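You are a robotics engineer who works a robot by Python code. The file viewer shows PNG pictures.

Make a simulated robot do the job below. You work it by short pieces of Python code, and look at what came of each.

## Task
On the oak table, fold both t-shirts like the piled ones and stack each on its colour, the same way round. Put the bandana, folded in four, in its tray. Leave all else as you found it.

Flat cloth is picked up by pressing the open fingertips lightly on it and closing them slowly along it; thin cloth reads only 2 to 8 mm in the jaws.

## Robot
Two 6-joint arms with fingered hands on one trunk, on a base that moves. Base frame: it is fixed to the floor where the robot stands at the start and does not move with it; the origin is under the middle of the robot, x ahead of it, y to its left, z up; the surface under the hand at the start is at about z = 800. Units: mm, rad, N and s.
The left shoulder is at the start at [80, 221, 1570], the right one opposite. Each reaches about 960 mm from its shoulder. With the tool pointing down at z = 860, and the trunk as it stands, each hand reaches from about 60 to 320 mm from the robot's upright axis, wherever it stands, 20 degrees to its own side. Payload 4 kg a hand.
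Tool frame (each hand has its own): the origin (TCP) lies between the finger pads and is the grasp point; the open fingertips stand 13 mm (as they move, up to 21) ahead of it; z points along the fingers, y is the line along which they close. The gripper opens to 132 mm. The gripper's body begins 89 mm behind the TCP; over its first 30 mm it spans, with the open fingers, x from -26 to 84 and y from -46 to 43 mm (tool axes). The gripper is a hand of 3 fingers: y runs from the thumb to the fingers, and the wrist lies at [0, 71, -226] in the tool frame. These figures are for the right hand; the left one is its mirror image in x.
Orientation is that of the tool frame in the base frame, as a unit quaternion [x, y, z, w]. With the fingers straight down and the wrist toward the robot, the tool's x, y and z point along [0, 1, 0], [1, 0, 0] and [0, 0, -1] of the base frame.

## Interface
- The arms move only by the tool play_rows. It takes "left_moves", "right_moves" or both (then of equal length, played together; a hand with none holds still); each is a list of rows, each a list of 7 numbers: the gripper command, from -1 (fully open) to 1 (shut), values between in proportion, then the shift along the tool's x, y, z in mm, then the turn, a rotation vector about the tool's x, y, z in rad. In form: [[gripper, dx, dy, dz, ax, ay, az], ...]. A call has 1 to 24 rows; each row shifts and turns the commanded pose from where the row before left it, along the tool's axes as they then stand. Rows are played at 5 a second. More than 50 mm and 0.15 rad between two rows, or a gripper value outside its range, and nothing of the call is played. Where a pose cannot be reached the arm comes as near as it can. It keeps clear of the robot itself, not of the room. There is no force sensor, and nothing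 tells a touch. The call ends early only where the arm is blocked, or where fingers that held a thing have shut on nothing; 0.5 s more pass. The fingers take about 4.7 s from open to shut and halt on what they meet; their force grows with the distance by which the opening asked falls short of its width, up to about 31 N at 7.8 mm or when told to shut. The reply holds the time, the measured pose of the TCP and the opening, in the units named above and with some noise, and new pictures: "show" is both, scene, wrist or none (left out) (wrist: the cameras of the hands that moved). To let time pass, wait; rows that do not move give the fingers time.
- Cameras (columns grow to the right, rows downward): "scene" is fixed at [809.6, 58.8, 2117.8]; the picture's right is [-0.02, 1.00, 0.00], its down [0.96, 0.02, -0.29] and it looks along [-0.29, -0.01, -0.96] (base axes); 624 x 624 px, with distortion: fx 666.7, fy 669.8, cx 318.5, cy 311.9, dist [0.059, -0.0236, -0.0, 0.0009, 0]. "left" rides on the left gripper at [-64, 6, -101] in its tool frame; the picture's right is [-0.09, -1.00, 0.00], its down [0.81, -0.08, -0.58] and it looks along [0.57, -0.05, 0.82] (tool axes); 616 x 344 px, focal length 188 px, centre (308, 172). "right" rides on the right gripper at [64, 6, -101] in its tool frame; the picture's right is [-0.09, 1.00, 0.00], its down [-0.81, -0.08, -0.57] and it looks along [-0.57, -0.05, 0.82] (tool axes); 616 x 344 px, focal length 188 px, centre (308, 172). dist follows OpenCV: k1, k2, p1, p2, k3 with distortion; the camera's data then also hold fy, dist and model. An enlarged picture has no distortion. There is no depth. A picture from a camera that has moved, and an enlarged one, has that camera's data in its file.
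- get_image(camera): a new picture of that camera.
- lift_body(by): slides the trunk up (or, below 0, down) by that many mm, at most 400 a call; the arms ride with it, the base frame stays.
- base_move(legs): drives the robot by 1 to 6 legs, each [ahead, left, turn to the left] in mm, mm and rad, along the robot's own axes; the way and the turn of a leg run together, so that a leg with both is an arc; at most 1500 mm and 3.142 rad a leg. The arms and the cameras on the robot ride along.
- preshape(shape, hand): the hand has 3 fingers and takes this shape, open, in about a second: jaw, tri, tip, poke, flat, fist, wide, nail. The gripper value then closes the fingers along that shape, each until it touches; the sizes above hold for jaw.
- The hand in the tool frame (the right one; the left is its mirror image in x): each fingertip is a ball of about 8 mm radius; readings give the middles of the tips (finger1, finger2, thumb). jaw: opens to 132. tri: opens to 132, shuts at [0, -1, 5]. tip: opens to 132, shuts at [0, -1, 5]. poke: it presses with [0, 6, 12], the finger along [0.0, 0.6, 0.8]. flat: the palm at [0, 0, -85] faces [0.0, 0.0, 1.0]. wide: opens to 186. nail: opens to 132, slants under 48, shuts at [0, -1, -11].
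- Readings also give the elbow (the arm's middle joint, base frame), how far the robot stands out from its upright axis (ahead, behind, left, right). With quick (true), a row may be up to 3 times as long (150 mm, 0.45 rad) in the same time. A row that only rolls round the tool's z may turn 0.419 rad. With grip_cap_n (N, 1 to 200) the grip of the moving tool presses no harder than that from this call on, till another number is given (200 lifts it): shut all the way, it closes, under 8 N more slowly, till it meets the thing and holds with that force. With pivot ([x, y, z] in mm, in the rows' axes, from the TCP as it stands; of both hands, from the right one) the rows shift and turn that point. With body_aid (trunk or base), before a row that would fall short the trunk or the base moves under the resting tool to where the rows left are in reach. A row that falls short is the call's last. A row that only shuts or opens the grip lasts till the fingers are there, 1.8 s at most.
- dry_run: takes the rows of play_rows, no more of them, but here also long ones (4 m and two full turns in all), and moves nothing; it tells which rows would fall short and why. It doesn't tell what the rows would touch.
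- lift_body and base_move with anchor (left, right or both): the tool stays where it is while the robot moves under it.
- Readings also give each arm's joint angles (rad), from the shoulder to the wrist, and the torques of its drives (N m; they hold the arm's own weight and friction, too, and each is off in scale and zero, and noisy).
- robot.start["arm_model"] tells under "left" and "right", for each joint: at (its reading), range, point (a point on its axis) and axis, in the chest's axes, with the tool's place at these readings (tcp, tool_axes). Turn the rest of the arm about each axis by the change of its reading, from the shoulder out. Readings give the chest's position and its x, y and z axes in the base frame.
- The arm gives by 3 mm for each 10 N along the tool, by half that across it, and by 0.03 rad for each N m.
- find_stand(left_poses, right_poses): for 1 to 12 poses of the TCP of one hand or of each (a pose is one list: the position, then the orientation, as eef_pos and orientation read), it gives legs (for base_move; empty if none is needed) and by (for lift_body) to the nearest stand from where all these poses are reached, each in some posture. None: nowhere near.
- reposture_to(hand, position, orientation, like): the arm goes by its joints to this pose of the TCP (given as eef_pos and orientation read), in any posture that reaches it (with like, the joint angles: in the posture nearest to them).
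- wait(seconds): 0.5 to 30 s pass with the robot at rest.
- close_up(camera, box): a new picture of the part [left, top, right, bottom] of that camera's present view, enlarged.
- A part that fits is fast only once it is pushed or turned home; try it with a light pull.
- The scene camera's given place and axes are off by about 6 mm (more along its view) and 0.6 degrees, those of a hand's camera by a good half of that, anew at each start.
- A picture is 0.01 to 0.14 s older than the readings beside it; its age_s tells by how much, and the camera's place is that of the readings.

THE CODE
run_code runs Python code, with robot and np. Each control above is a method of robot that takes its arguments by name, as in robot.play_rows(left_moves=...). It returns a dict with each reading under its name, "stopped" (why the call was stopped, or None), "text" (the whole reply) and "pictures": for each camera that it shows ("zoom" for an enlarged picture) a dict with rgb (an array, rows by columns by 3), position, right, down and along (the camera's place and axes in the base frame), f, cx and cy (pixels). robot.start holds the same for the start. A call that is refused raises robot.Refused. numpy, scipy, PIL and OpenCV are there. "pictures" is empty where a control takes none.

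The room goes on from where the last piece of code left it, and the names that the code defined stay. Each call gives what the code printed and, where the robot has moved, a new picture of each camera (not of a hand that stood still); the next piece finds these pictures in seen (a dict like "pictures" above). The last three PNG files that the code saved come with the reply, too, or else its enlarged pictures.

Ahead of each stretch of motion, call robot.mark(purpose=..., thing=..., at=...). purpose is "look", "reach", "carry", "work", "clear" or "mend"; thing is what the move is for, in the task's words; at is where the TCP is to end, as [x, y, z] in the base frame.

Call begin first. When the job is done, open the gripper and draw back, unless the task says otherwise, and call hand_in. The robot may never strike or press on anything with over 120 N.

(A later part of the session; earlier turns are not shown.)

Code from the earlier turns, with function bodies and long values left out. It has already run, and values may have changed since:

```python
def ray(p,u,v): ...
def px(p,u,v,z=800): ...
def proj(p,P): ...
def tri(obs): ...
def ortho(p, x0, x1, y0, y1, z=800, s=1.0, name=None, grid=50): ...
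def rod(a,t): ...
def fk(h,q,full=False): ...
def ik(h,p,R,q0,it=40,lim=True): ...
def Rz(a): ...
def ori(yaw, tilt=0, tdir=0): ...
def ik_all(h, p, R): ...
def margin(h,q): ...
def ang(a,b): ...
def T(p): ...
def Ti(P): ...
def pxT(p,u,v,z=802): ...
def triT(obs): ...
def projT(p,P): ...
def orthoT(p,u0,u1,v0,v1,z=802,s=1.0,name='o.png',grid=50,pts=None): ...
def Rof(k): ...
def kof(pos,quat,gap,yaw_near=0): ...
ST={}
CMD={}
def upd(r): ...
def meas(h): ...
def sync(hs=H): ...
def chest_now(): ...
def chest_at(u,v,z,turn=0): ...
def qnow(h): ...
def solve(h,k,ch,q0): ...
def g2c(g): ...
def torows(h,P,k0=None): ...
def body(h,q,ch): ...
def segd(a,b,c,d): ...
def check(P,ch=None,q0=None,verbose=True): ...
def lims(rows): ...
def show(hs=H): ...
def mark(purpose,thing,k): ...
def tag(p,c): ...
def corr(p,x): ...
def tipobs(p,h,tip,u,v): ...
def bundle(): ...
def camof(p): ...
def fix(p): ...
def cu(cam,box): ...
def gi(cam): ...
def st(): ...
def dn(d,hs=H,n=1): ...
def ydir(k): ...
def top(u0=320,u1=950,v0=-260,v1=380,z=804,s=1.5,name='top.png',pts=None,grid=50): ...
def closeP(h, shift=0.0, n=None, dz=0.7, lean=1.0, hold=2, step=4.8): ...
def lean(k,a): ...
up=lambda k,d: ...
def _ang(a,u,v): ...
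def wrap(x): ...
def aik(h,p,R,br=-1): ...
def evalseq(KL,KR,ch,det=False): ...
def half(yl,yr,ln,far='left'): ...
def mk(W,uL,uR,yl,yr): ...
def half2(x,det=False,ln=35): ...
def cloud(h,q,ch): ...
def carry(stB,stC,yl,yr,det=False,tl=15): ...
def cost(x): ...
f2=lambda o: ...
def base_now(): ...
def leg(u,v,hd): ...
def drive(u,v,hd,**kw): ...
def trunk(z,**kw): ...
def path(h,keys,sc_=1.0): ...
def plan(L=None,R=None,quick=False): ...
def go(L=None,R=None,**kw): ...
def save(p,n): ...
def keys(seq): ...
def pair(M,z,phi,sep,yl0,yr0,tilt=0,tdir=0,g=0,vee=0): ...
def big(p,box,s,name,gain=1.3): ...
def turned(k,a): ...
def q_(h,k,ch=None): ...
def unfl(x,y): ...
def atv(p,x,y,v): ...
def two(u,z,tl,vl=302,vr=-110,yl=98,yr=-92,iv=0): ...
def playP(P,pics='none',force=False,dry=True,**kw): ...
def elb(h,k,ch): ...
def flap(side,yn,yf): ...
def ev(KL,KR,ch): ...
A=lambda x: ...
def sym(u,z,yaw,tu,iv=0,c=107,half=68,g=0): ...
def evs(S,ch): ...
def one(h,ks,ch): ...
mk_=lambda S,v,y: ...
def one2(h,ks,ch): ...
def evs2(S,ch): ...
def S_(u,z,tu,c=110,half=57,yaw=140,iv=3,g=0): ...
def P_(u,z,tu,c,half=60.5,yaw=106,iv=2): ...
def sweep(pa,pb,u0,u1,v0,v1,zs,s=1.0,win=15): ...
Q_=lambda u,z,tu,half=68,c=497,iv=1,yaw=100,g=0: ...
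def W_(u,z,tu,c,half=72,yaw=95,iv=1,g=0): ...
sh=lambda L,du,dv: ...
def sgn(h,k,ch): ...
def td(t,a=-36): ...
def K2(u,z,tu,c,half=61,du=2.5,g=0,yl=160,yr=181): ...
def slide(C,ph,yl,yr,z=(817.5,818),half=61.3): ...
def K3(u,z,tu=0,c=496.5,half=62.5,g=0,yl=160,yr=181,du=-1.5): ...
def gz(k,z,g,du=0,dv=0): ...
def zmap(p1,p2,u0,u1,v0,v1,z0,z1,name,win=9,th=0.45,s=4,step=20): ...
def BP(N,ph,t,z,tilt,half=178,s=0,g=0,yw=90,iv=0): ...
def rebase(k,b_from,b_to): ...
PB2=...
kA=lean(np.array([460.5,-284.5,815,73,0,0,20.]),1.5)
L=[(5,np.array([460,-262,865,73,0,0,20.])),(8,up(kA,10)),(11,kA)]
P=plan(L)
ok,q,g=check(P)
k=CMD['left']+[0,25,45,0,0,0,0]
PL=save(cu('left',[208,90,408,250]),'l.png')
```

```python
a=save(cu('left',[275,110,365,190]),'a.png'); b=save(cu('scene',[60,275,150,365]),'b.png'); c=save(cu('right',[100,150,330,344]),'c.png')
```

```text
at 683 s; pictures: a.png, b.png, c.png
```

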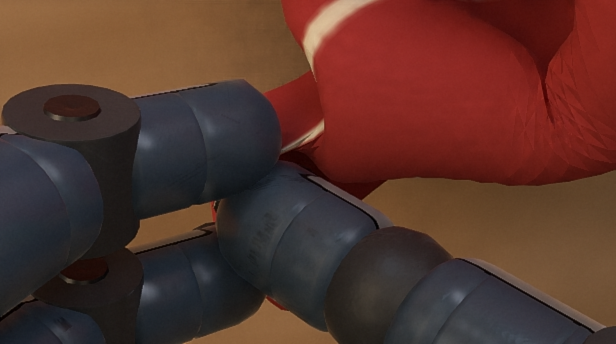

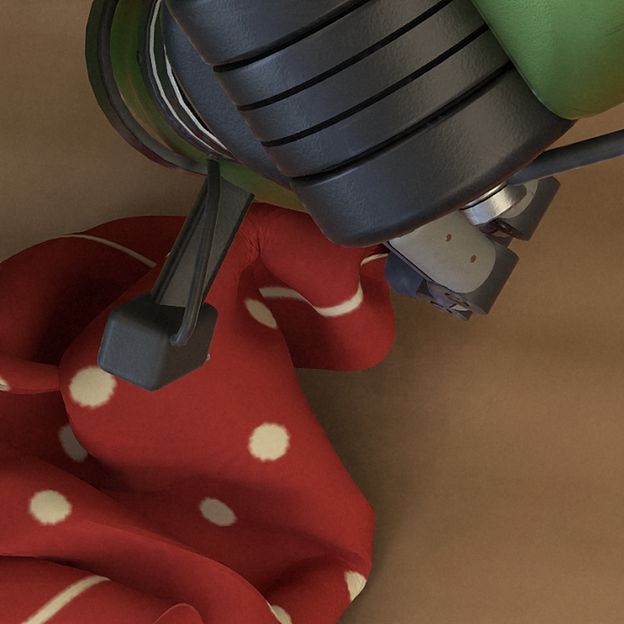

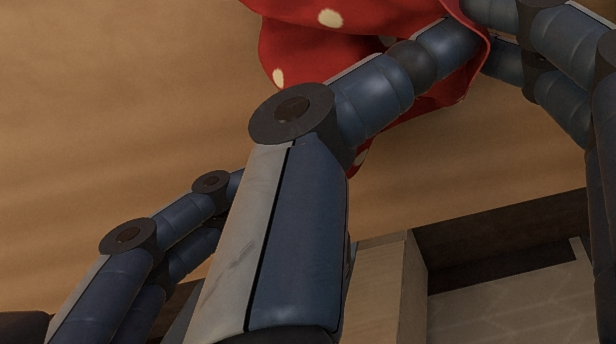

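```python
N=(520,-130); ph=-27
kl,kr=BP(N,ph,0,1030,25,half=125,s=-110)
print(kl,kr)
P=plan([(12,kl)],[(12,kr)]); ok,q,g=check(P)
if ok and g>10:
    mark('work','bandana',kl); playP(P); st()
    a=save(cu('scene',[0,220,260,480]),'a.png')
```

```text
[ 526.8 -116.6 1030.    63.    22.3  -11.3    0. ] [ 413.3 -339.4 1030.  -117.    22.3  -11.3    0. ]
check {'left': 'err 0.0 marg 0.53 dq 0.11', 'right': 'err 0.0 marg 0.54 dq 0.11'} armgap (42, 0, 3, 3) lowest 952 vmax 254 {'left': [-0.16, -0.3, 2.04, 0.65, -1.25, 1.54], 'right': [-0.03, -0.29, 2.03, 0.72, -1.36, 1.4]}
check {'left': 'err 0.0 marg 0.53 dq 0.11', 'right': 'err 0.0 marg 0.54 dq 0.11'} armgap (42, 0, 3, 3) lowest 952 vmax 254 {'left': [-0.16, -0.3, 2.04, 0.65, -1.25, 1.54], 'right': [-0.03, -0.29, 2.03, 0.72, -1.36, 1.4]}
left meas [ 527.2 -116.3 1028.9   63.1   22.2  -11.2    6.5] cmd [ 526.8 -116.6 1030.    63.    22.3  -11.3    0. ]
right meas [ 414.2 -337.9 1030.  -117.    22.3  -11.3    9.5] cmd [ 413.3 -339.4 1030.  -117.    22.3  -11.3    0. ]
  left dz -1.1 z 1028.9 gap 6.5 [[-12.0, 3.6, 1.9], [11.5, 3.2, 2.3], [-0.7, -4.1, -0.4]] [0.98, 2.65, -0.32, 7.45, -0.28, 0.35, 0.01]
  right dz 0.0 z 1030.0 gap 9.5 [[12.4, 5.4, 1.6], [-11.5, 7.0, 2.6], [-0.4, -4.9, -0.6]] [-1.83, 2.49, -2.33, 9.88, 0.19, 0.13, -0.11]
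at 687 s; pictures: scene, right, left, a.png
```

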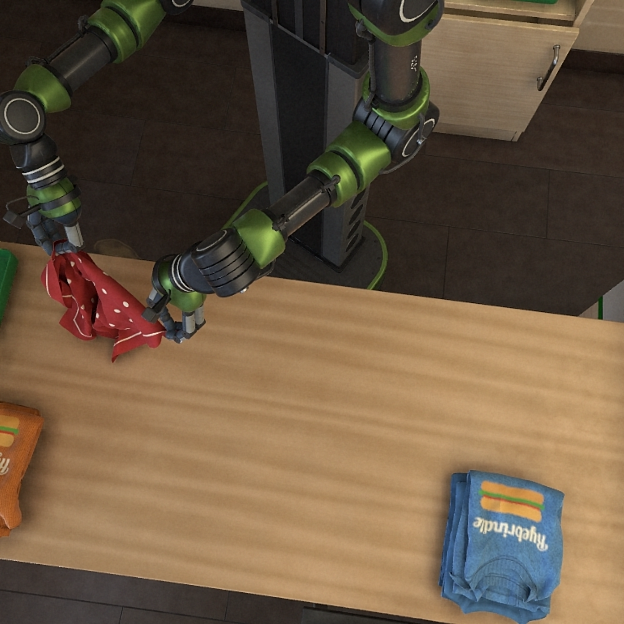

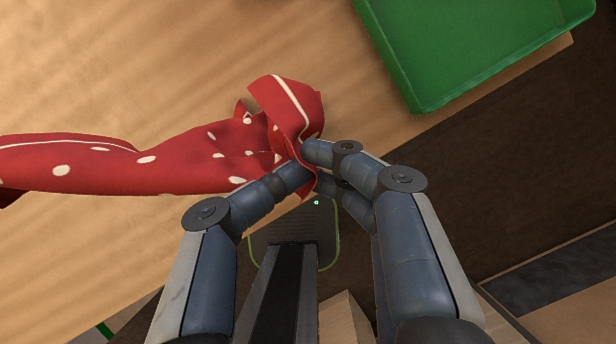

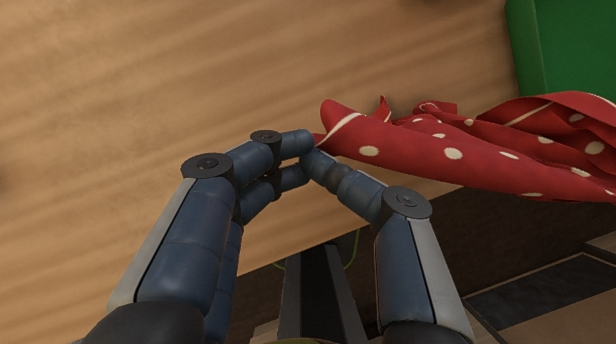

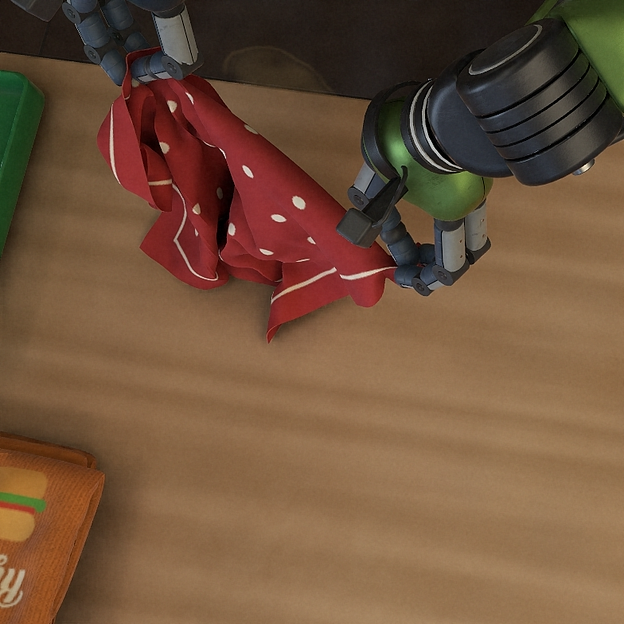

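```python
mark('mend','bandana',CMD['right'])
playP({'right':np.array([CMD['right']]*3)},grip_cap_n=2); st()
kl,_=BP(N,ph,0,1030,25,half=125+55,s=-110)
mark('mend','bandana',kl)
go(L=[(7,kl)]); st()
a=save(cu('scene',[0,220,260,480]),'a.png'); b=save(cu('right',[208,90,408,250]),'b.png')
```

```text
check {'right': 'err 0.0 marg 0.54 dq 0.01'} armgap (159, 0, 3, 3) lowest 1097 vmax 256 {'right': [-0.02, -0.28, 2.02, 0.72, -1.37, 1.4]}
right meas [ 414.1 -338.6 1030.  -117.    22.3  -11.3    3.1] cmd [ 413.3 -339.4 1030.  -117.    22.3  -11.3    0. ]
  left dz -1.2 z 1028.8 gap 6.5 [[-12.0, 3.6, 1.9], [11.5, 3.2, 2.3], [-0.7, -4.1, -0.4]] [-0.45, 2.62, -0.26, 7.42, 0.35, 0.39, 0.02]
  right dz 0.0 z 1030.0 gap 3.1 [[11.9, 6.9, 3.5], [-12.0, 6.1, 4.5], [0.1, -8.4, 2.0]] [-2.49, 2.83, -2.75, 9.35, 0.7, -0.11, -0.09]
check {'left': 'err 0.0 marg 0.52 dq 0.03'} armgap (164, 0, 3, 3) lowest 1097 vmax 253 {'left': [0.04, -0.31, 2.04, 0.72, -1.38, 1.38]}
left meas [ 551.6  -66.4 1029.    63.1   22.3  -11.1    6.5] cmd [ 551.8  -67.6 1030.    63.    22.3  -11.3    0. ]
  left dz -1.0 z 1029.0 gap 6.5 [[-12.0, 3.6, 1.9], [11.5, 3.2, 2.3], [-0.7, -4.1, -0.4]] [0.36, 1.95, -0.38, 7.57, 0.32, 0.24, -0.02]
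  right dz 0.1 z 1030.1 gap 4.4 [[11.9, 6.9, 3.5], [-12.6, 7.3, 3.6], [-0.5, -8.6, 3.0]] [-3.24, 2.15, -1.98, 9.61, 0.52, -0.08, -0.06]
at 692 s; pictures: scene, right, left, a.png, b.png
```

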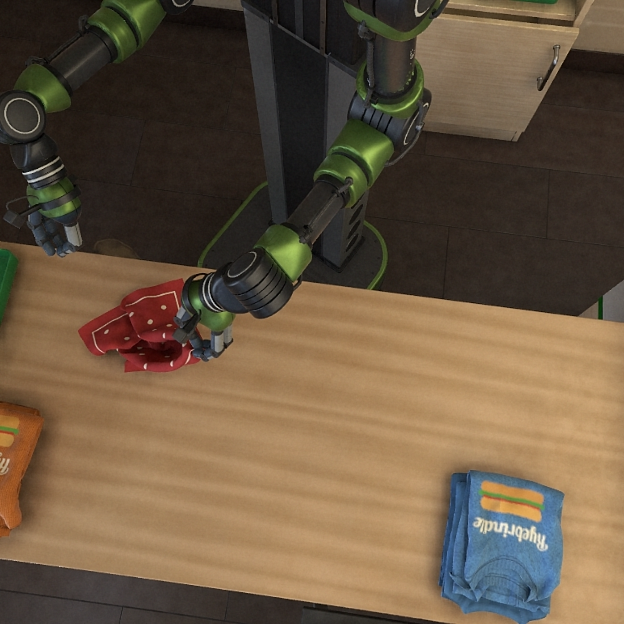

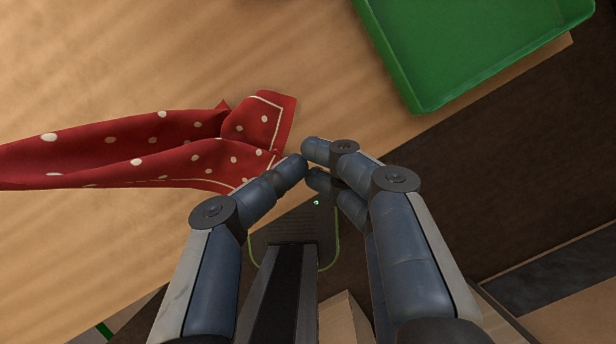

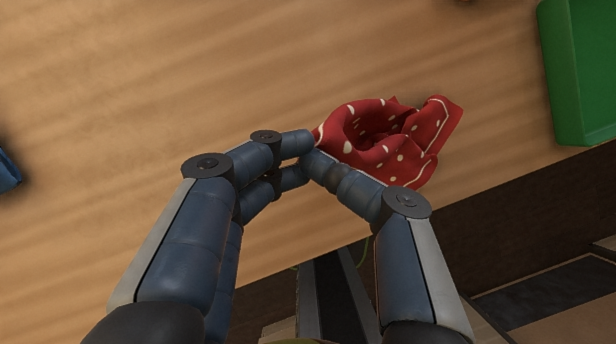

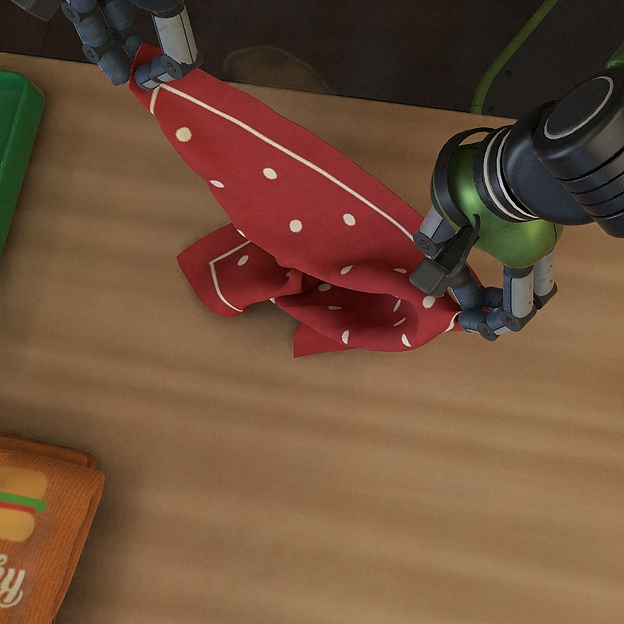

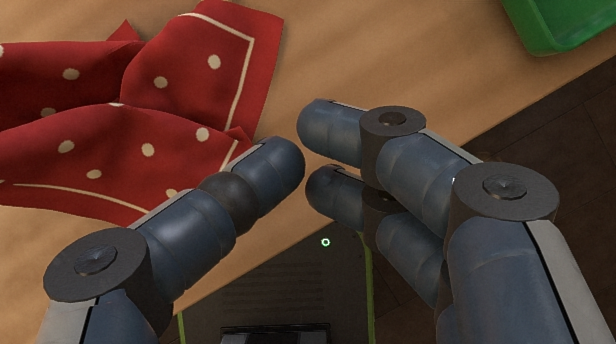

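```python
PB3=top(340,660,-380,-40,z=810,s=2.8,name='top.png',grid=20)
PR=save(cu('right',[100,70,330,220]),'r.png'); PL=save(cu('left',[300,70,480,220]),'l.png')
```

```text
at 697 s; pictures: top.png, r.png, l.png
```

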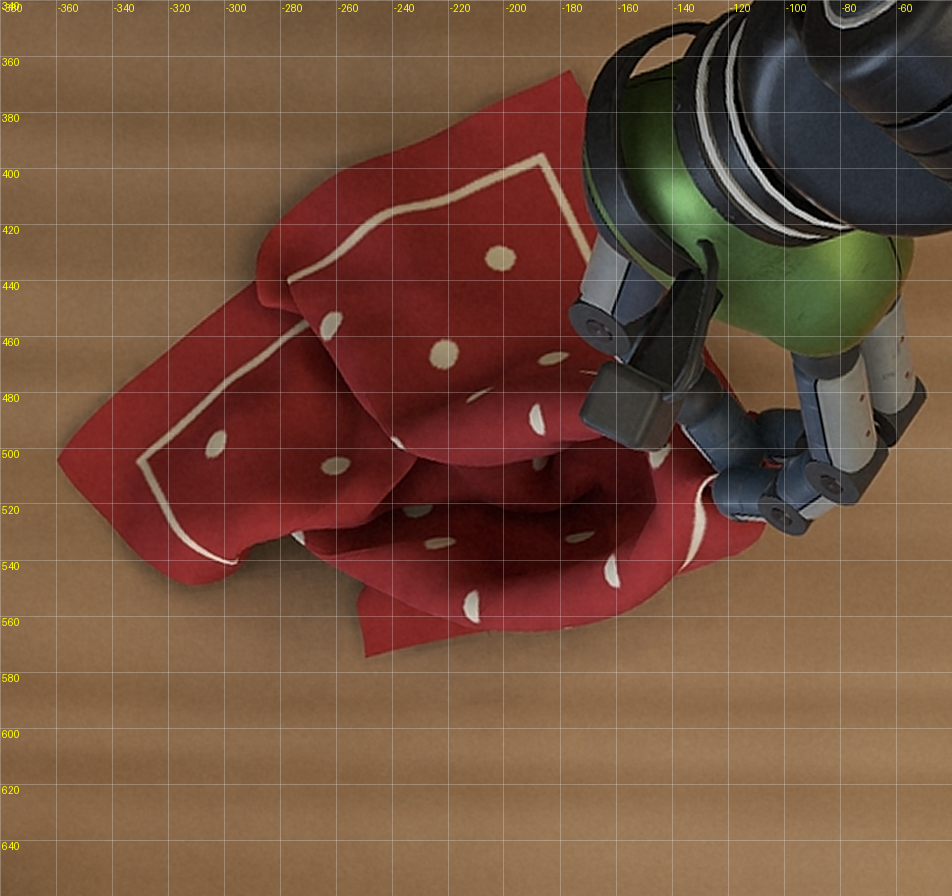

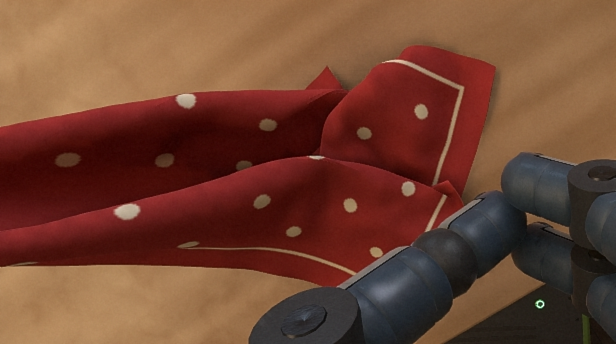

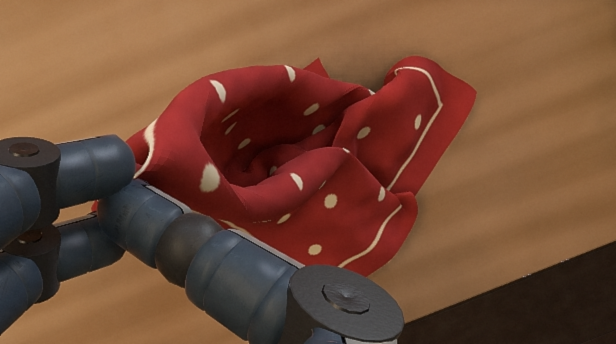

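```python
Bt=np.array([363,-177.6]); ea=np.array([np.cos(np.radians(23)),np.sin(np.radians(23))]); ec=np.array([ea[1],-ea[0]])
c=Bt+ (9+20)*ea+20*ec
kB=lean(np.r_[c,815,-154,0,0,23.],1.5); print(kB)
R=[(7,np.r_[c+[0,-25],900,-145,5,-3,20.]),(11,up(kB,12)),(14,kB)]
P=plan(R=R); ok,q,g=check(P)
if ok and g>10:
    mark('mend','bandana',kB); playP(P,grip_cap_n=200); st()
    PR=save(cu('right',[208,90,408,250]),'r.png')
```

```text
[ 397.5 -184.7  815.  -154.    -1.3   -0.7   23. ]
check {'right': 'err 0.1 marg 0.50 dq 0.13'} armgap (131, 8, 6, 3) lowest 894 vmax 245 {'right': [-0.57, -0.13, 1.31, 0.43, -0.58, 2.47]}
check {'right': 'err 0.1 marg 0.50 dq 0.13'} armgap (131, 8, 6, 3) lowest 894 vmax 245 {'right': [-0.57, -0.13, 1.31, 0.43, -0.58, 2.47]}
right meas [ 398.5 -183.8  815.4 -154.1   -1.3   -1.    23.1] cmd [ 397.5 -184.7  815.  -154.    -1.3   -0.7   23. ]
  left dz -1.4 z 1028.6 gap 6.1 [[-12.0, 3.6, 1.9], [11.5, 3.2, 2.3], [-0.7, -4.1, -0.4]] [-0.05, 2.37, -0.13, 7.18, 0.47, 0.3, -0.01]
  right dz 0.4 z 815.4 gap 23.1 [[12.3, 19.8, 5.8], [-12.2, 20.3, 5.2], [0.3, -19.5, 3.8]] [-2.5, 4.5, -1.59, 8.09, 0.31, 0.01, 0.08]
at 701 s; pictures: scene, right, r.png
```

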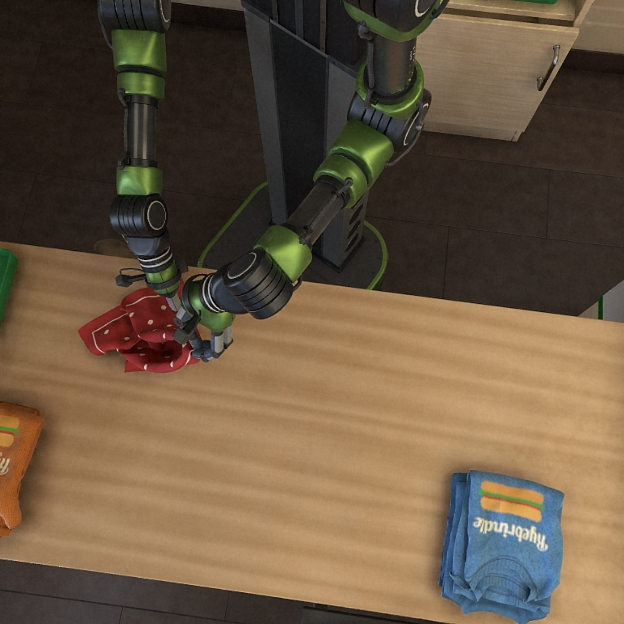

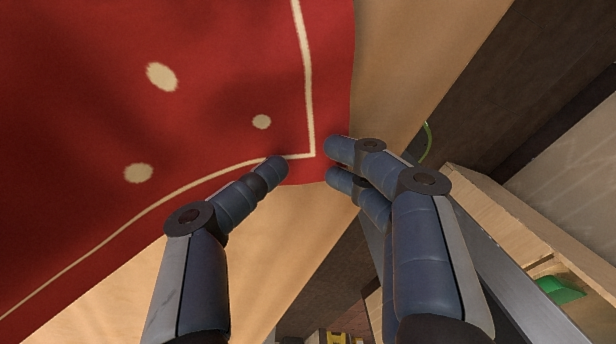

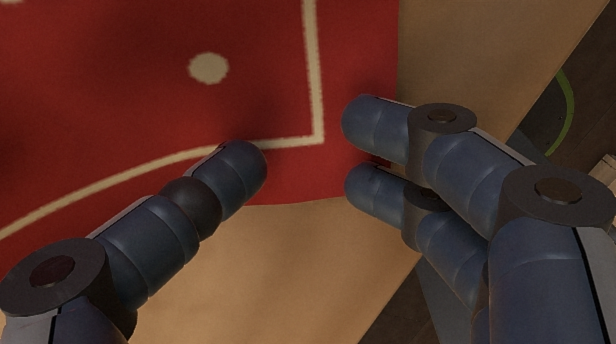

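```python
playP({'right':closeP('right',shift=-13,dz=-0.7,lean=0.5,n=6)}); st()
if ST['right_finger_gap']>3:
    k1=CMD['right']+[5,-8,45,3,3,0,0]
    kl,kr=BP(N,ph,10,1110,40,half=158,s=-40)
    P=plan([(3,CMD['left']+[0,2,3,0,0,0,0]),(18,kl)],[(3,k1),(18,kr)]); ok,q,g=check(P)
    if ok and g>10:
        mark('work','bandana',kr); playP(P); st()
        a=save(cu('scene',[0,200,300,500]),'a.png')
```

```text
check {'right': 'err 0.0 marg 0.49 dq 0.02'} armgap (129, 5, 6, 3) lowest 893 vmax 245 {'right': [-0.59, -0.1, 1.27, 0.41, -0.58, 2.51]}
right meas [ 410.5 -177.8  814.5 -154.    -1.8   -1.     0. ] cmd [ 409.2 -179.   814.3 -154.    -1.8   -0.9    0. ]
  left dz -1.5 z 1028.5 gap 6.1 [[-12.0, 3.6, 1.9], [11.5, 3.2, 2.3], [-0.7, -4.1, -0.4]] [-0.17, 2.57, -0.38, 7.39, 0.47, 0.22, 0.0]
  right dz 0.2 z 814.5 gap 0.0 [[11.7, 0.9, 5.4], [-11.5, 0.6, 3.6], [0.1, -0.4, 2.4]] [-1.99, 6.77, -2.11, 8.92, 0.33, 0.01, 0.09]
at 707 s; pictures: scene, right
```

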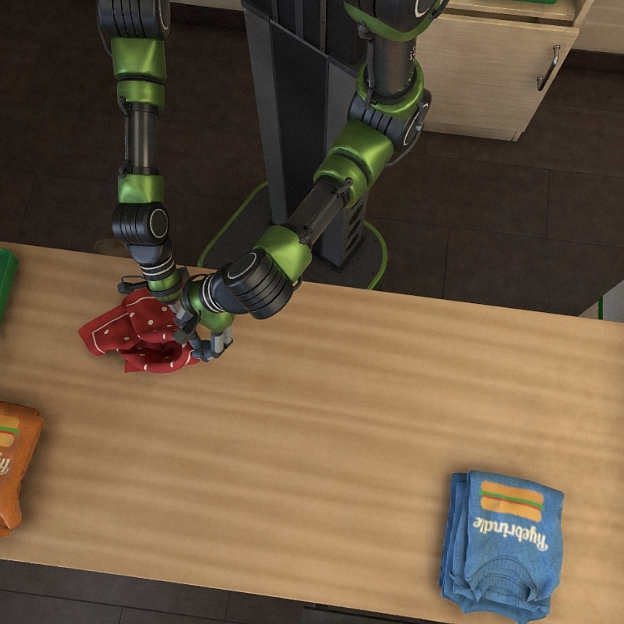

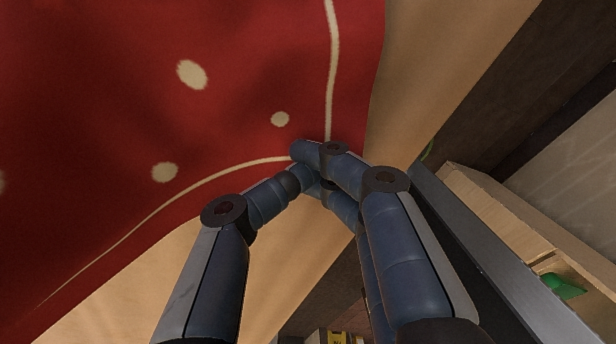

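```python
c=Bt+(9+20+4)*ea+20*ec
kB=lean(np.r_[c,813.2,-154,0,0,23.],1.5)
k0=up(CMD['right'],9)
mark('mend','bandana',kB)
go(R=[(2,k0),(8,up(kB,9))]); st()
PR=save(cu('right',[208,60,428,230]),'r.png')
orthoT(PR,340,460,-250,-130,803.5,6,'o.png',10)
```

```text
check {'right': 'err 0.1 marg 0.47 dq 0.02'} armgap (125, 1, 6, 3) lowest 899 vmax 245 {'right': [-0.57, -0.13, 1.33, 0.41, -0.6, 2.5]}
right meas [ 402.6 -182.3  822.4 -154.    -1.4   -0.8   26.9] cmd [ 401.2 -183.1  822.2 -154.    -1.3   -0.7   23. ]
  left dz -1.4 z 1028.6 gap 3.7 [[-12.7, 3.7, 3.0], [11.4, 0.0, 1.2], [-0.4, -0.4, -1.9]] [-0.31, 2.39, -0.41, 7.15, 0.47, 0.3, -0.03]
  right dz 0.2 z 822.4 gap 26.9 [[11.9, 20.6, 6.3], [-11.8, 21.5, 4.8], [0.5, -22.7, 3.8]] [-3.91, 4.89, -2.11, 8.75, 0.18, -0.07, 0.07]
at 711 s; pictures: scene, right, r.png, o.png
```

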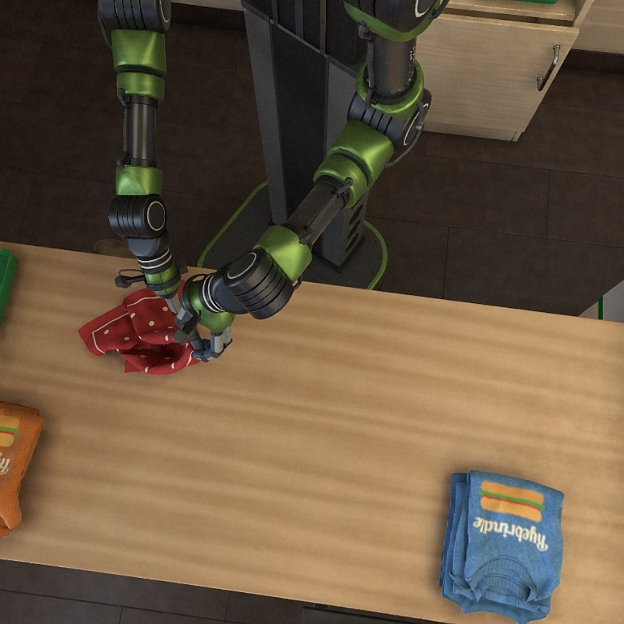

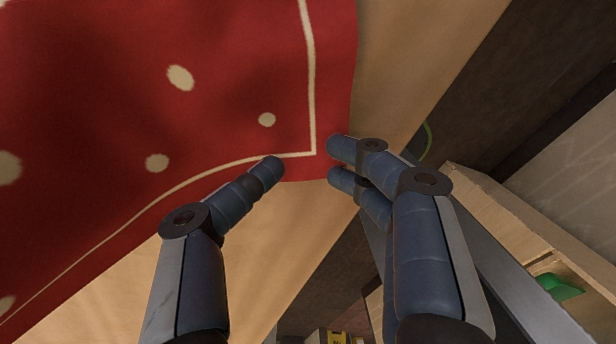

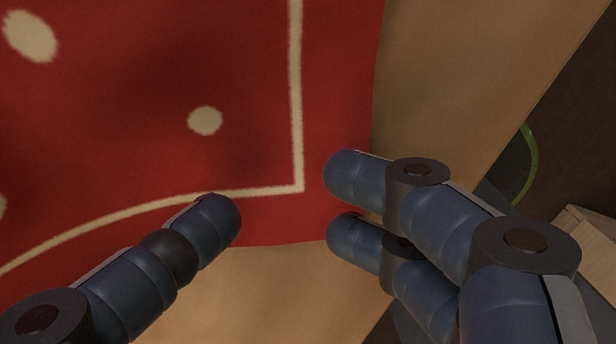

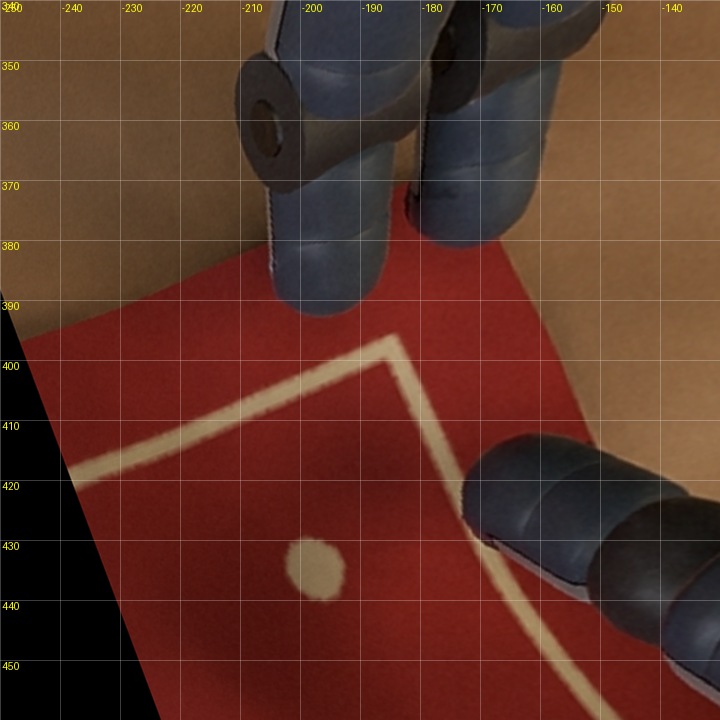

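```python
kB[:2]+=2*ea; kB[2]=813.2; kB[6]=25
go(R=[(3,kB)]); st()
playP({'right':closeP('right',shift=-12,dz=-0.5,lean=0.5,n=6)}); st()
PR=save(cu('right',[208,90,408,250]),'r.png'); PL=save(cu('left',[258,100,398,210]),'l.png')
```

```text
check {'right': 'err 0.0 marg 0.51 dq 0.04'} armgap (135, 0, 6, 3) lowest 892 vmax 245 {'right': [-0.58, -0.12, 1.29, 0.43, -0.58, 2.48]}
right meas [ 404.9 -181.3  815.4 -154.    -1.2   -0.9   23.1] cmd [ 403.  -182.3  813.2 -154.    -1.3   -0.7   25. ]
  left dz -1.4 z 1028.6 gap 3.7 [[-12.7, 3.7, 3.0], [11.4, 0.0, 1.2], [-0.4, -0.4, -1.9]] [-0.06, 2.25, -0.44, 7.0, 0.49, 0.27, -0.01]
  right dz 2.2 z 815.4 gap 23.1 [[12.4, 20.0, 7.2], [-12.0, 20.1, 6.4], [-0.2, -20.2, 4.7]] [-4.16, 3.47, -2.36, 6.84, 0.36, -0.21, 0.1]
check {'right': 'err 0.0 marg 0.49 dq 0.03'} armgap (126, 7, 6, 3) lowest 892 vmax 245 {'right': [-0.59, -0.08, 1.25, 0.41, -0.58, 2.51]}
right meas [ 414.8 -175.9  813.1 -154.    -1.7   -1.     4.8] cmd [ 413.8 -177.1  812.7 -154.    -1.8   -0.9    0. ]
  left dz -1.4 z 1028.6 gap 3.7 [[-12.7, 3.7, 3.0], [11.4, 0.0, 1.2], [-0.4, -0.4, -1.9]] [-0.22, 2.37, -0.11, 7.27, 0.48, 0.28, 0.01]
  right dz 0.4 z 813.1 gap 4.8 [[11.5, 2.4, 1.1], [-12.4, 1.8, 1.3], [0.0, -0.8, -1.9]] [-3.11, 5.96, -1.86, 8.19, 0.3, 0.01, 0.0]
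at 714 s; pictures: scene, right, r.png, l.png
```

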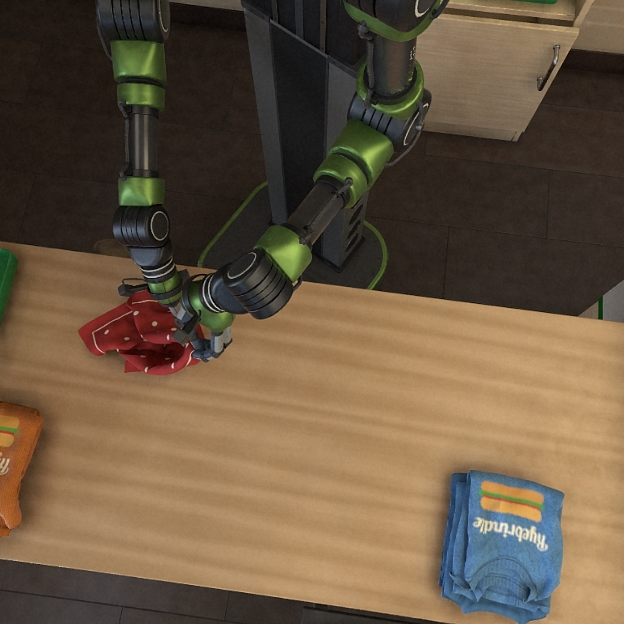

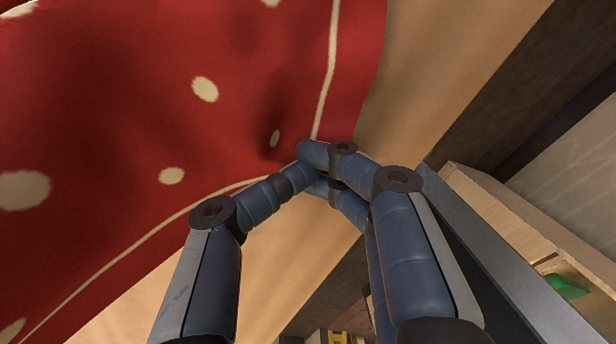

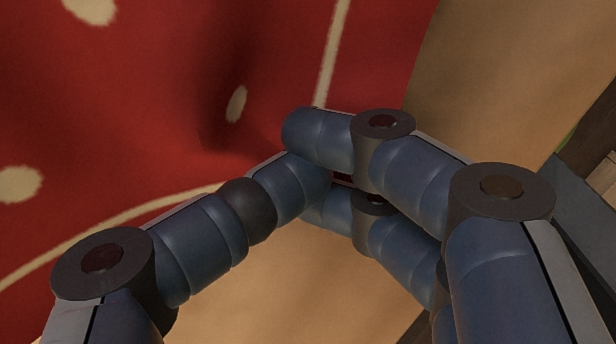

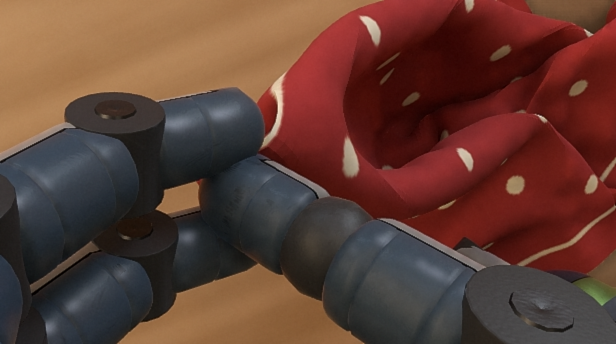

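```python
k1=CMD['right']+[3,-8,45,3,3,0,0]
kl,kr=BP(N,ph,10,1110,38,half=155,s=-40)
P=plan([(3,CMD['left']+[0,2,3,0,0,0,0]),(18,kl)],[(3,k1),(18,kr)]); ok,q,g=check(P)
if ok and g>10:
    mark('work','bandana',kr); playP(P); st()
    a=save(cu('scene',[0,200,300,500]),'a.png')
```

```text
check {'left': 'err 0.1 marg 0.32 dq 0.02', 'right': 'err 0.0 marg 0.34 dq 0.09'} armgap (116, 3, 6, 3) lowest 906 vmax 244 {'left': [0.23, -0.37, 2.24, 0.82, -1.44, 1.19], 'right': [-0.19, -0.35, 2.23, 0.64, -1.2, 1.47]}
check {'left': 'err 0.1 marg 0.32 dq 0.02', 'right': 'err 0.0 marg 0.34 dq 0.09'} armgap (116, 3, 6, 3) lowest 906 vmax 244 {'left': [0.23, -0.37, 2.24, 0.82, -1.44, 1.19], 'right': [-0.19, -0.35, 2.23, 0.64, -1.2, 1.47]}
STOPPED stopped in row 12 (right hand): the held thing left the tool; the commanded pose is now the measured one time_s: 717.1
left_eef_pos: [551.6, -115.0, 1059.8]
left_orientation: [0.279, 0.927, -0.071, 0.24]
left_finger_gap: 3.7
left_shape: jaw
left_fingertips: [[-12.7, 3.7, 3.0], [11.4, 0.0, 1.2], [-0.4, -0.4, -1.9]]
left_joint angles: [0.122, -0.351, 0.0, 2.142, 0.752, -1.415, 1.311]
left_joint torques: [-0.45, 1.28, -0.13, 7.61, 0.44, 0.39, -0.09]
left_elbow: [196.0, 165.0, 1220.0]
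right_eef_pos: [399.4, -280.7, 987.7]
right_orientation: [0.885, -0.442, 0.142, 0.004]
right_finger_gap: 0.0
right_shape: jaw
right_fingertips: [[12.1, 3.2, 4.8], [-11.6, 2.9, 4.8], [0.1, -2.7, 1.5]]
right_joint angles: [-0.414, -0.307, 0.0, 1.93, 0.545, -0.939, 2.037]
right_joint torques: [-2.98, 2.49, -2.0, 9.84, 0.55, 0.11, -0.06]
right_elbow: [-50.0, -226.0, 1216.0]
left joints allow a turn about the tool's z of: [1.047, -1.222]
right joints allow a turn about the tool's z of: [0.524, -1.571]
trunk travel left (down, up): [-838.0, 2.0]
robot x, y, heading: [88.8, -12.4, -0.609]
stands out: [460.0, 290.0, 310.0, 320.0]
chest position: [87.8, -15.2, 1585.0]
chest axes: [[0.8206, -0.5716, -0.0009], [0.5716, 0.8206, -0.0001], [0.0008, -0.0004, 1.0]]
stopped in row 12 (right hand): the held thing left the tool; the commanded pose is now the measured one
left meas [ 561.2  -50.8 1059.8   63.1   25.9  -13.     3.7] cmd [ 561.2  -50.8 1059.8   63.1   25.9  -13.     0. ]
right meas [ 429.  -232.9  987.7 -136.5   15.2   -6.     0. ] cmd [ 429.  -232.9  987.7 -136.5   15.2   -6.     0. ]
Traceback (most recent call last):
  File "code251", line 5, in <module>
    mark('work','bandana',kr); playP(P); st()
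                               ~~~~~^^^
  File "code114", line 19, in playP
    print('STOPPED',r['stopped'],r['text']); sync(); show(P); raise Exception('stopped')
                                                              ^^^^^^^^^^^^^^^^^^^^^^^^^^
Exception: stopped
at 717 s; pictures: scene, right, left
```

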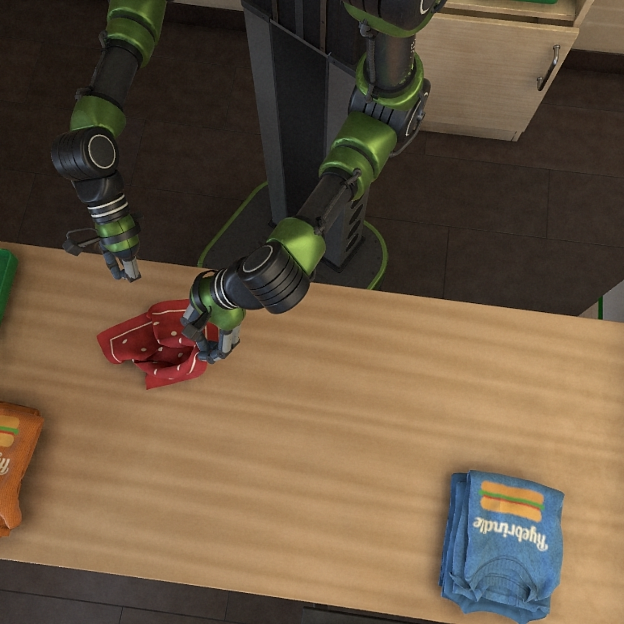

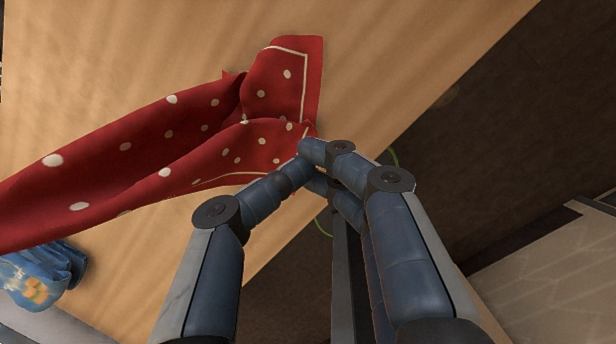

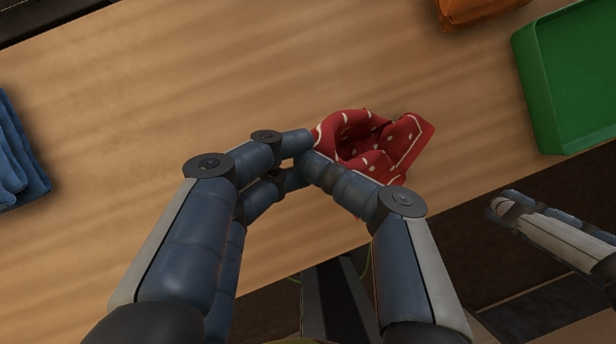

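```python
PB3=top(340,660,-340,-20,z=804,s=2.8,name='top.png',grid=20)
PR=save(cu('right',[170,90,370,230]),'r.png'); PL=save(cu('left',[300,90,460,230]),'l.png')
```

```text
at 717 s; pictures: top.png, r.png, l.png
```

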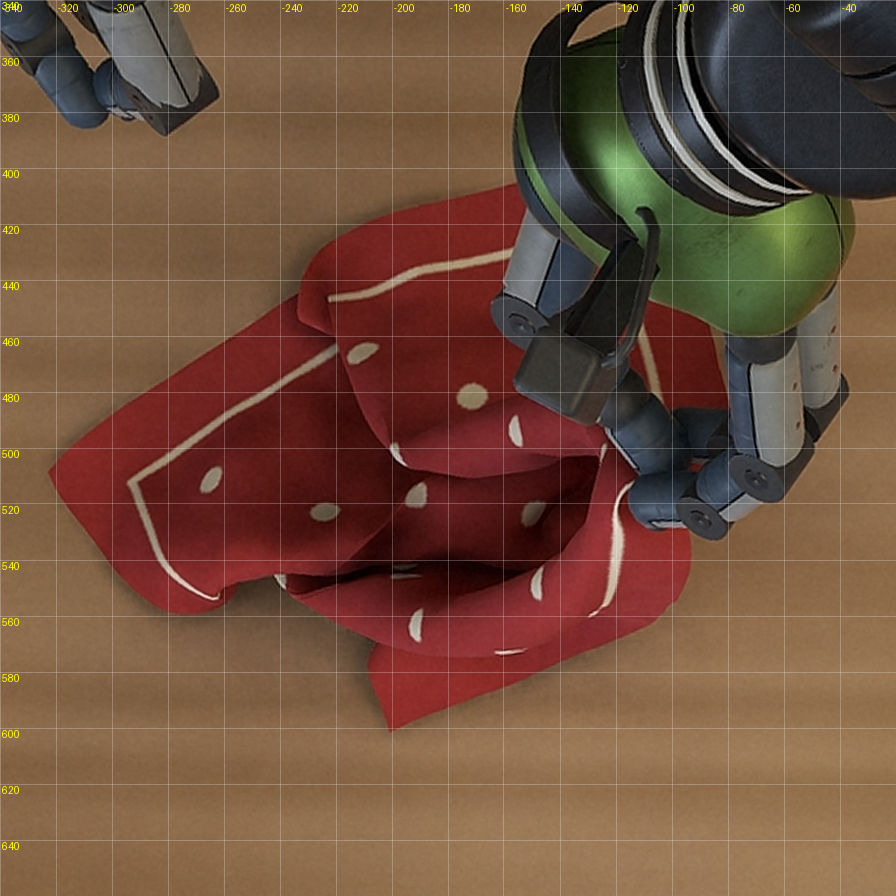

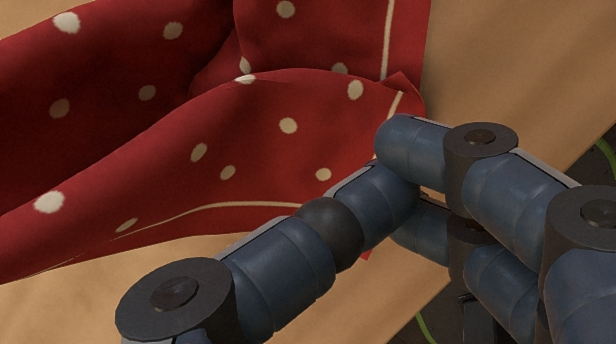

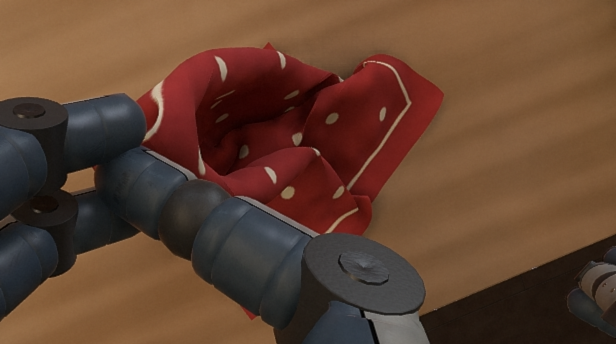

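```python
Bt,e=triT([(PR,366,261),(PL,252,320)]); print(Bt,e,pxT(PR,366,261,803.5),pxT(PL,252,320,803.5))
Bt=pxT(PR,366,261,803.5)[:2]
def dirs(a): 
    ea=np.array([np.cos(np.radians(a)),np.sin(np.radians(a))]); return ea,np.array([ea[1],-ea[0]])
ea,ec=dirs(13)
c=Bt+(10+26)*ea+21*ec
kB=lean(np.r_[c,813.2,-162,0,0,36.],2.2); print(kB)
kl=CMD['left']+[25,15,-45,0,0,0,0]
P=plan([(9,kl)],[(6,np.r_[c+[-10,-25],890,-155,3,-2,30.]),(11,up(kB,22))]); ok,q,g=check(P)
if ok and g>10:
    mark('mend','bandana',kB); playP(P); st()
    PR=save(cu('right',[188,50,428,230]),'r.png')
    orthoT(PR,360,500,-190,-50,803.5,6,'o.png',10)
```

```text
[ 390.5 -105.2  802.8] [0.9, 0.8] [ 391.2 -106.   803.5] [ 390.1 -104.9  803.5]
[ 431.  -118.3  813.2 -162.    -2.1   -0.7   36. ]
Traceback (most recent call last):
  File "code253", line 9, in <module>
    P=plan([(9,kl)],[(6,np.r_[c+[-10,-25],890,-155,3,-2,30.]),(11,up(kB,22))]); ok,q,g=check(P)
                                                                                       ~~~~~^^^
  File "code12", line 25, in check
    qq,e=solve(h,P[h][i],ch,q[h]); w=worst[h]; w[0]=max(w[0],e); w[1]=min(w[1],margin(h,qq)); w[2]=max(w[2],np.abs(qq-q[h]).max()); q[h]=qq
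                 ~~~~^^^
IndexError: index 9 is out of bounds for axis 0 with size 9
at 717 s; pictures: none, as the robot has not moved
```

```python
P=plan([(8,kl),(11,kl)],[(6,np.r_[c+[-10,-25],890,-155,3,-2,30.]),(11,up(kB,22))]); ok,q,g=check(P)
if ok and g>10:
    mark('mend','bandana',kB); playP(P); st()
    PR=save(cu('right',[188,50,428,230]),'r.png')
    orthoT(PR,360,500,-190,-50,803.5,6,'o.png',10)
```

```text
check {'left': 'err 0.1 marg 0.47 dq 0.04', 'right': 'err 33.3 marg 0.00 dq 0.15'} armgap (106, 10, 3, 2) lowest 914 vmax 239 {'left': [0.2, -0.3, 1.97, 0.79, -1.39, 1.17], 'right': [-0.79, -0.04, 1.28, 0.02, -0.58, 3.0]}
at 717 s; pictures: none, as the robot has not moved
```

```python
ch=chest_at(90,128,1585,-26)
print(ev([CMD['left'],kl],[kB,kB],ch), ev([CMD['left']],[rebase(CMD['right'],base_now(),(90,128,-26))],ch))
for N_ in ((520,0),(520,-30)):
    print([np.round(ev(*[[k] for k in BP(N_,-27,t,z,tl,half=160)],ch)[0],2) for t,z,tl in ((0,1225,70),(0,1225,55),(120,1120,40),(260,1000,30),(15,818,5))])
print(rebase(CMD['right'],base_now(),(90,128,-26)))
```

```text
(np.float64(0.4541883305334097), np.float64(109.94075066614877), np.float64(75.94719696169693)) (np.float64(0.608921649446045), np.float64(38.6165743279206), np.float64(75.94719696169693))
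[np.float64(0.15), np.float64(0.05), np.float64(0.52), np.float64(0.46), np.float64(0.43)]
[np.float64(0.15), np.float64(0.06), np.float64(0.57), np.float64(0.43), np.float64(0.41)]
[ 438.3  -89.1  987.7 -134.2   15.4   -5.4    0. ]
at 717 s; pictures: none, as the robot has not moved
```

```python
mark('mend','bandana',kB)
drive(90,128,-26,anchor='both'); CMD['left'][6]=0; st()
P=plan([(8,kl),(11,kl)],[(6,np.r_[c+[-10,-25],890,-155,3,-2,30.]),(11,up(kB,22))]); ok,q,g=check(P)
if ok and g>10:
    playP(P); st()
    PR=save(cu('right',[188,50,428,230]),'r.png')
    orthoT(PR,360,500,-190,-50,803.5,6,'o.png',10)
```

```text
base [ 90.3 124.3 -26.1] None
left meas [ 562.9  -54.3 1059.8   63.1   25.9  -13.1    3.7] cmd [ 562.9  -54.3 1059.8   63.1   25.9  -13.1    0. ]
right meas [ 429.7 -235.8  987.3 -136.6   15.3   -5.8    0. ] cmd [ 429.7 -235.8  987.3 -136.6   15.3   -5.8    0. ]
  left dz 0.0 z 1059.8 gap 3.7 [[-12.7, 3.7, 3.0], [11.4, 0.0, 1.2], [-0.4, -0.4, -1.9]] [0.38, 6.29, -0.52, 7.25, 0.37, 0.49, -0.06]
  right dz 0.0 z 987.3 gap 0.0 [[11.9, 3.7, 5.0], [-12.6, 4.0, 5.6], [-0.4, -5.4, 2.0]] [-3.26, 5.12, -1.17, 9.01, 0.63, -0.24, 0.06]
check {'left': 'err 0.1 marg 0.65 dq 0.04', 'right': 'err 0.0 marg 0.52 dq 0.11'} armgap (106, 10, 3, 2) lowest 914 vmax 350 {'left': [-0.22, -0.12, 1.81, 0.65, -1.15, 1.49], 'right': [-0.36, -0.1, 1.35, 0.41, -0.67, 2.48]}
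check {'left': 'err 0.1 marg 0.65 dq 0.04', 'right': 'err 0.0 marg 0.52 dq 0.11'} armgap (106, 10, 3, 2) lowest 914 vmax 350 {'left': [-0.22, -0.12, 1.81, 0.65, -1.15, 1.49], 'right': [-0.36, -0.1, 1.35, 0.41, -0.67, 2.48]}
left meas [ 585.6  -36.  1014.8   63.1   25.9  -13.1    3.7] cmd [ 586.2  -35.8 1014.8   63.1   25.9  -13.     0. ]
right meas [ 430.5 -118.7  835.8 -162.    -2.1   -0.7   34.7] cmd [ 431.  -118.3  835.2 -162.    -2.1   -0.7   36. ]
  left dz 0.0 z 1014.8 gap 3.7 [[-12.7, 3.7, 3.0], [11.4, 0.0, 1.2], [-0.4, -0.4, -1.9]] [-0.4, 5.49, -0.37, 7.71, 0.39, 0.39, -0.04]
  right dz 0.6 z 835.8 gap 34.7 [[11.8, 25.0, 7.0], [-12.0, 24.5, 5.8], [0.4, -26.8, 3.1]] [-3.61, 5.74, -1.93, 8.93, 0.26, 0.02, 0.1]
at 724 s; pictures: scene, right, left, r.png, o.png
```

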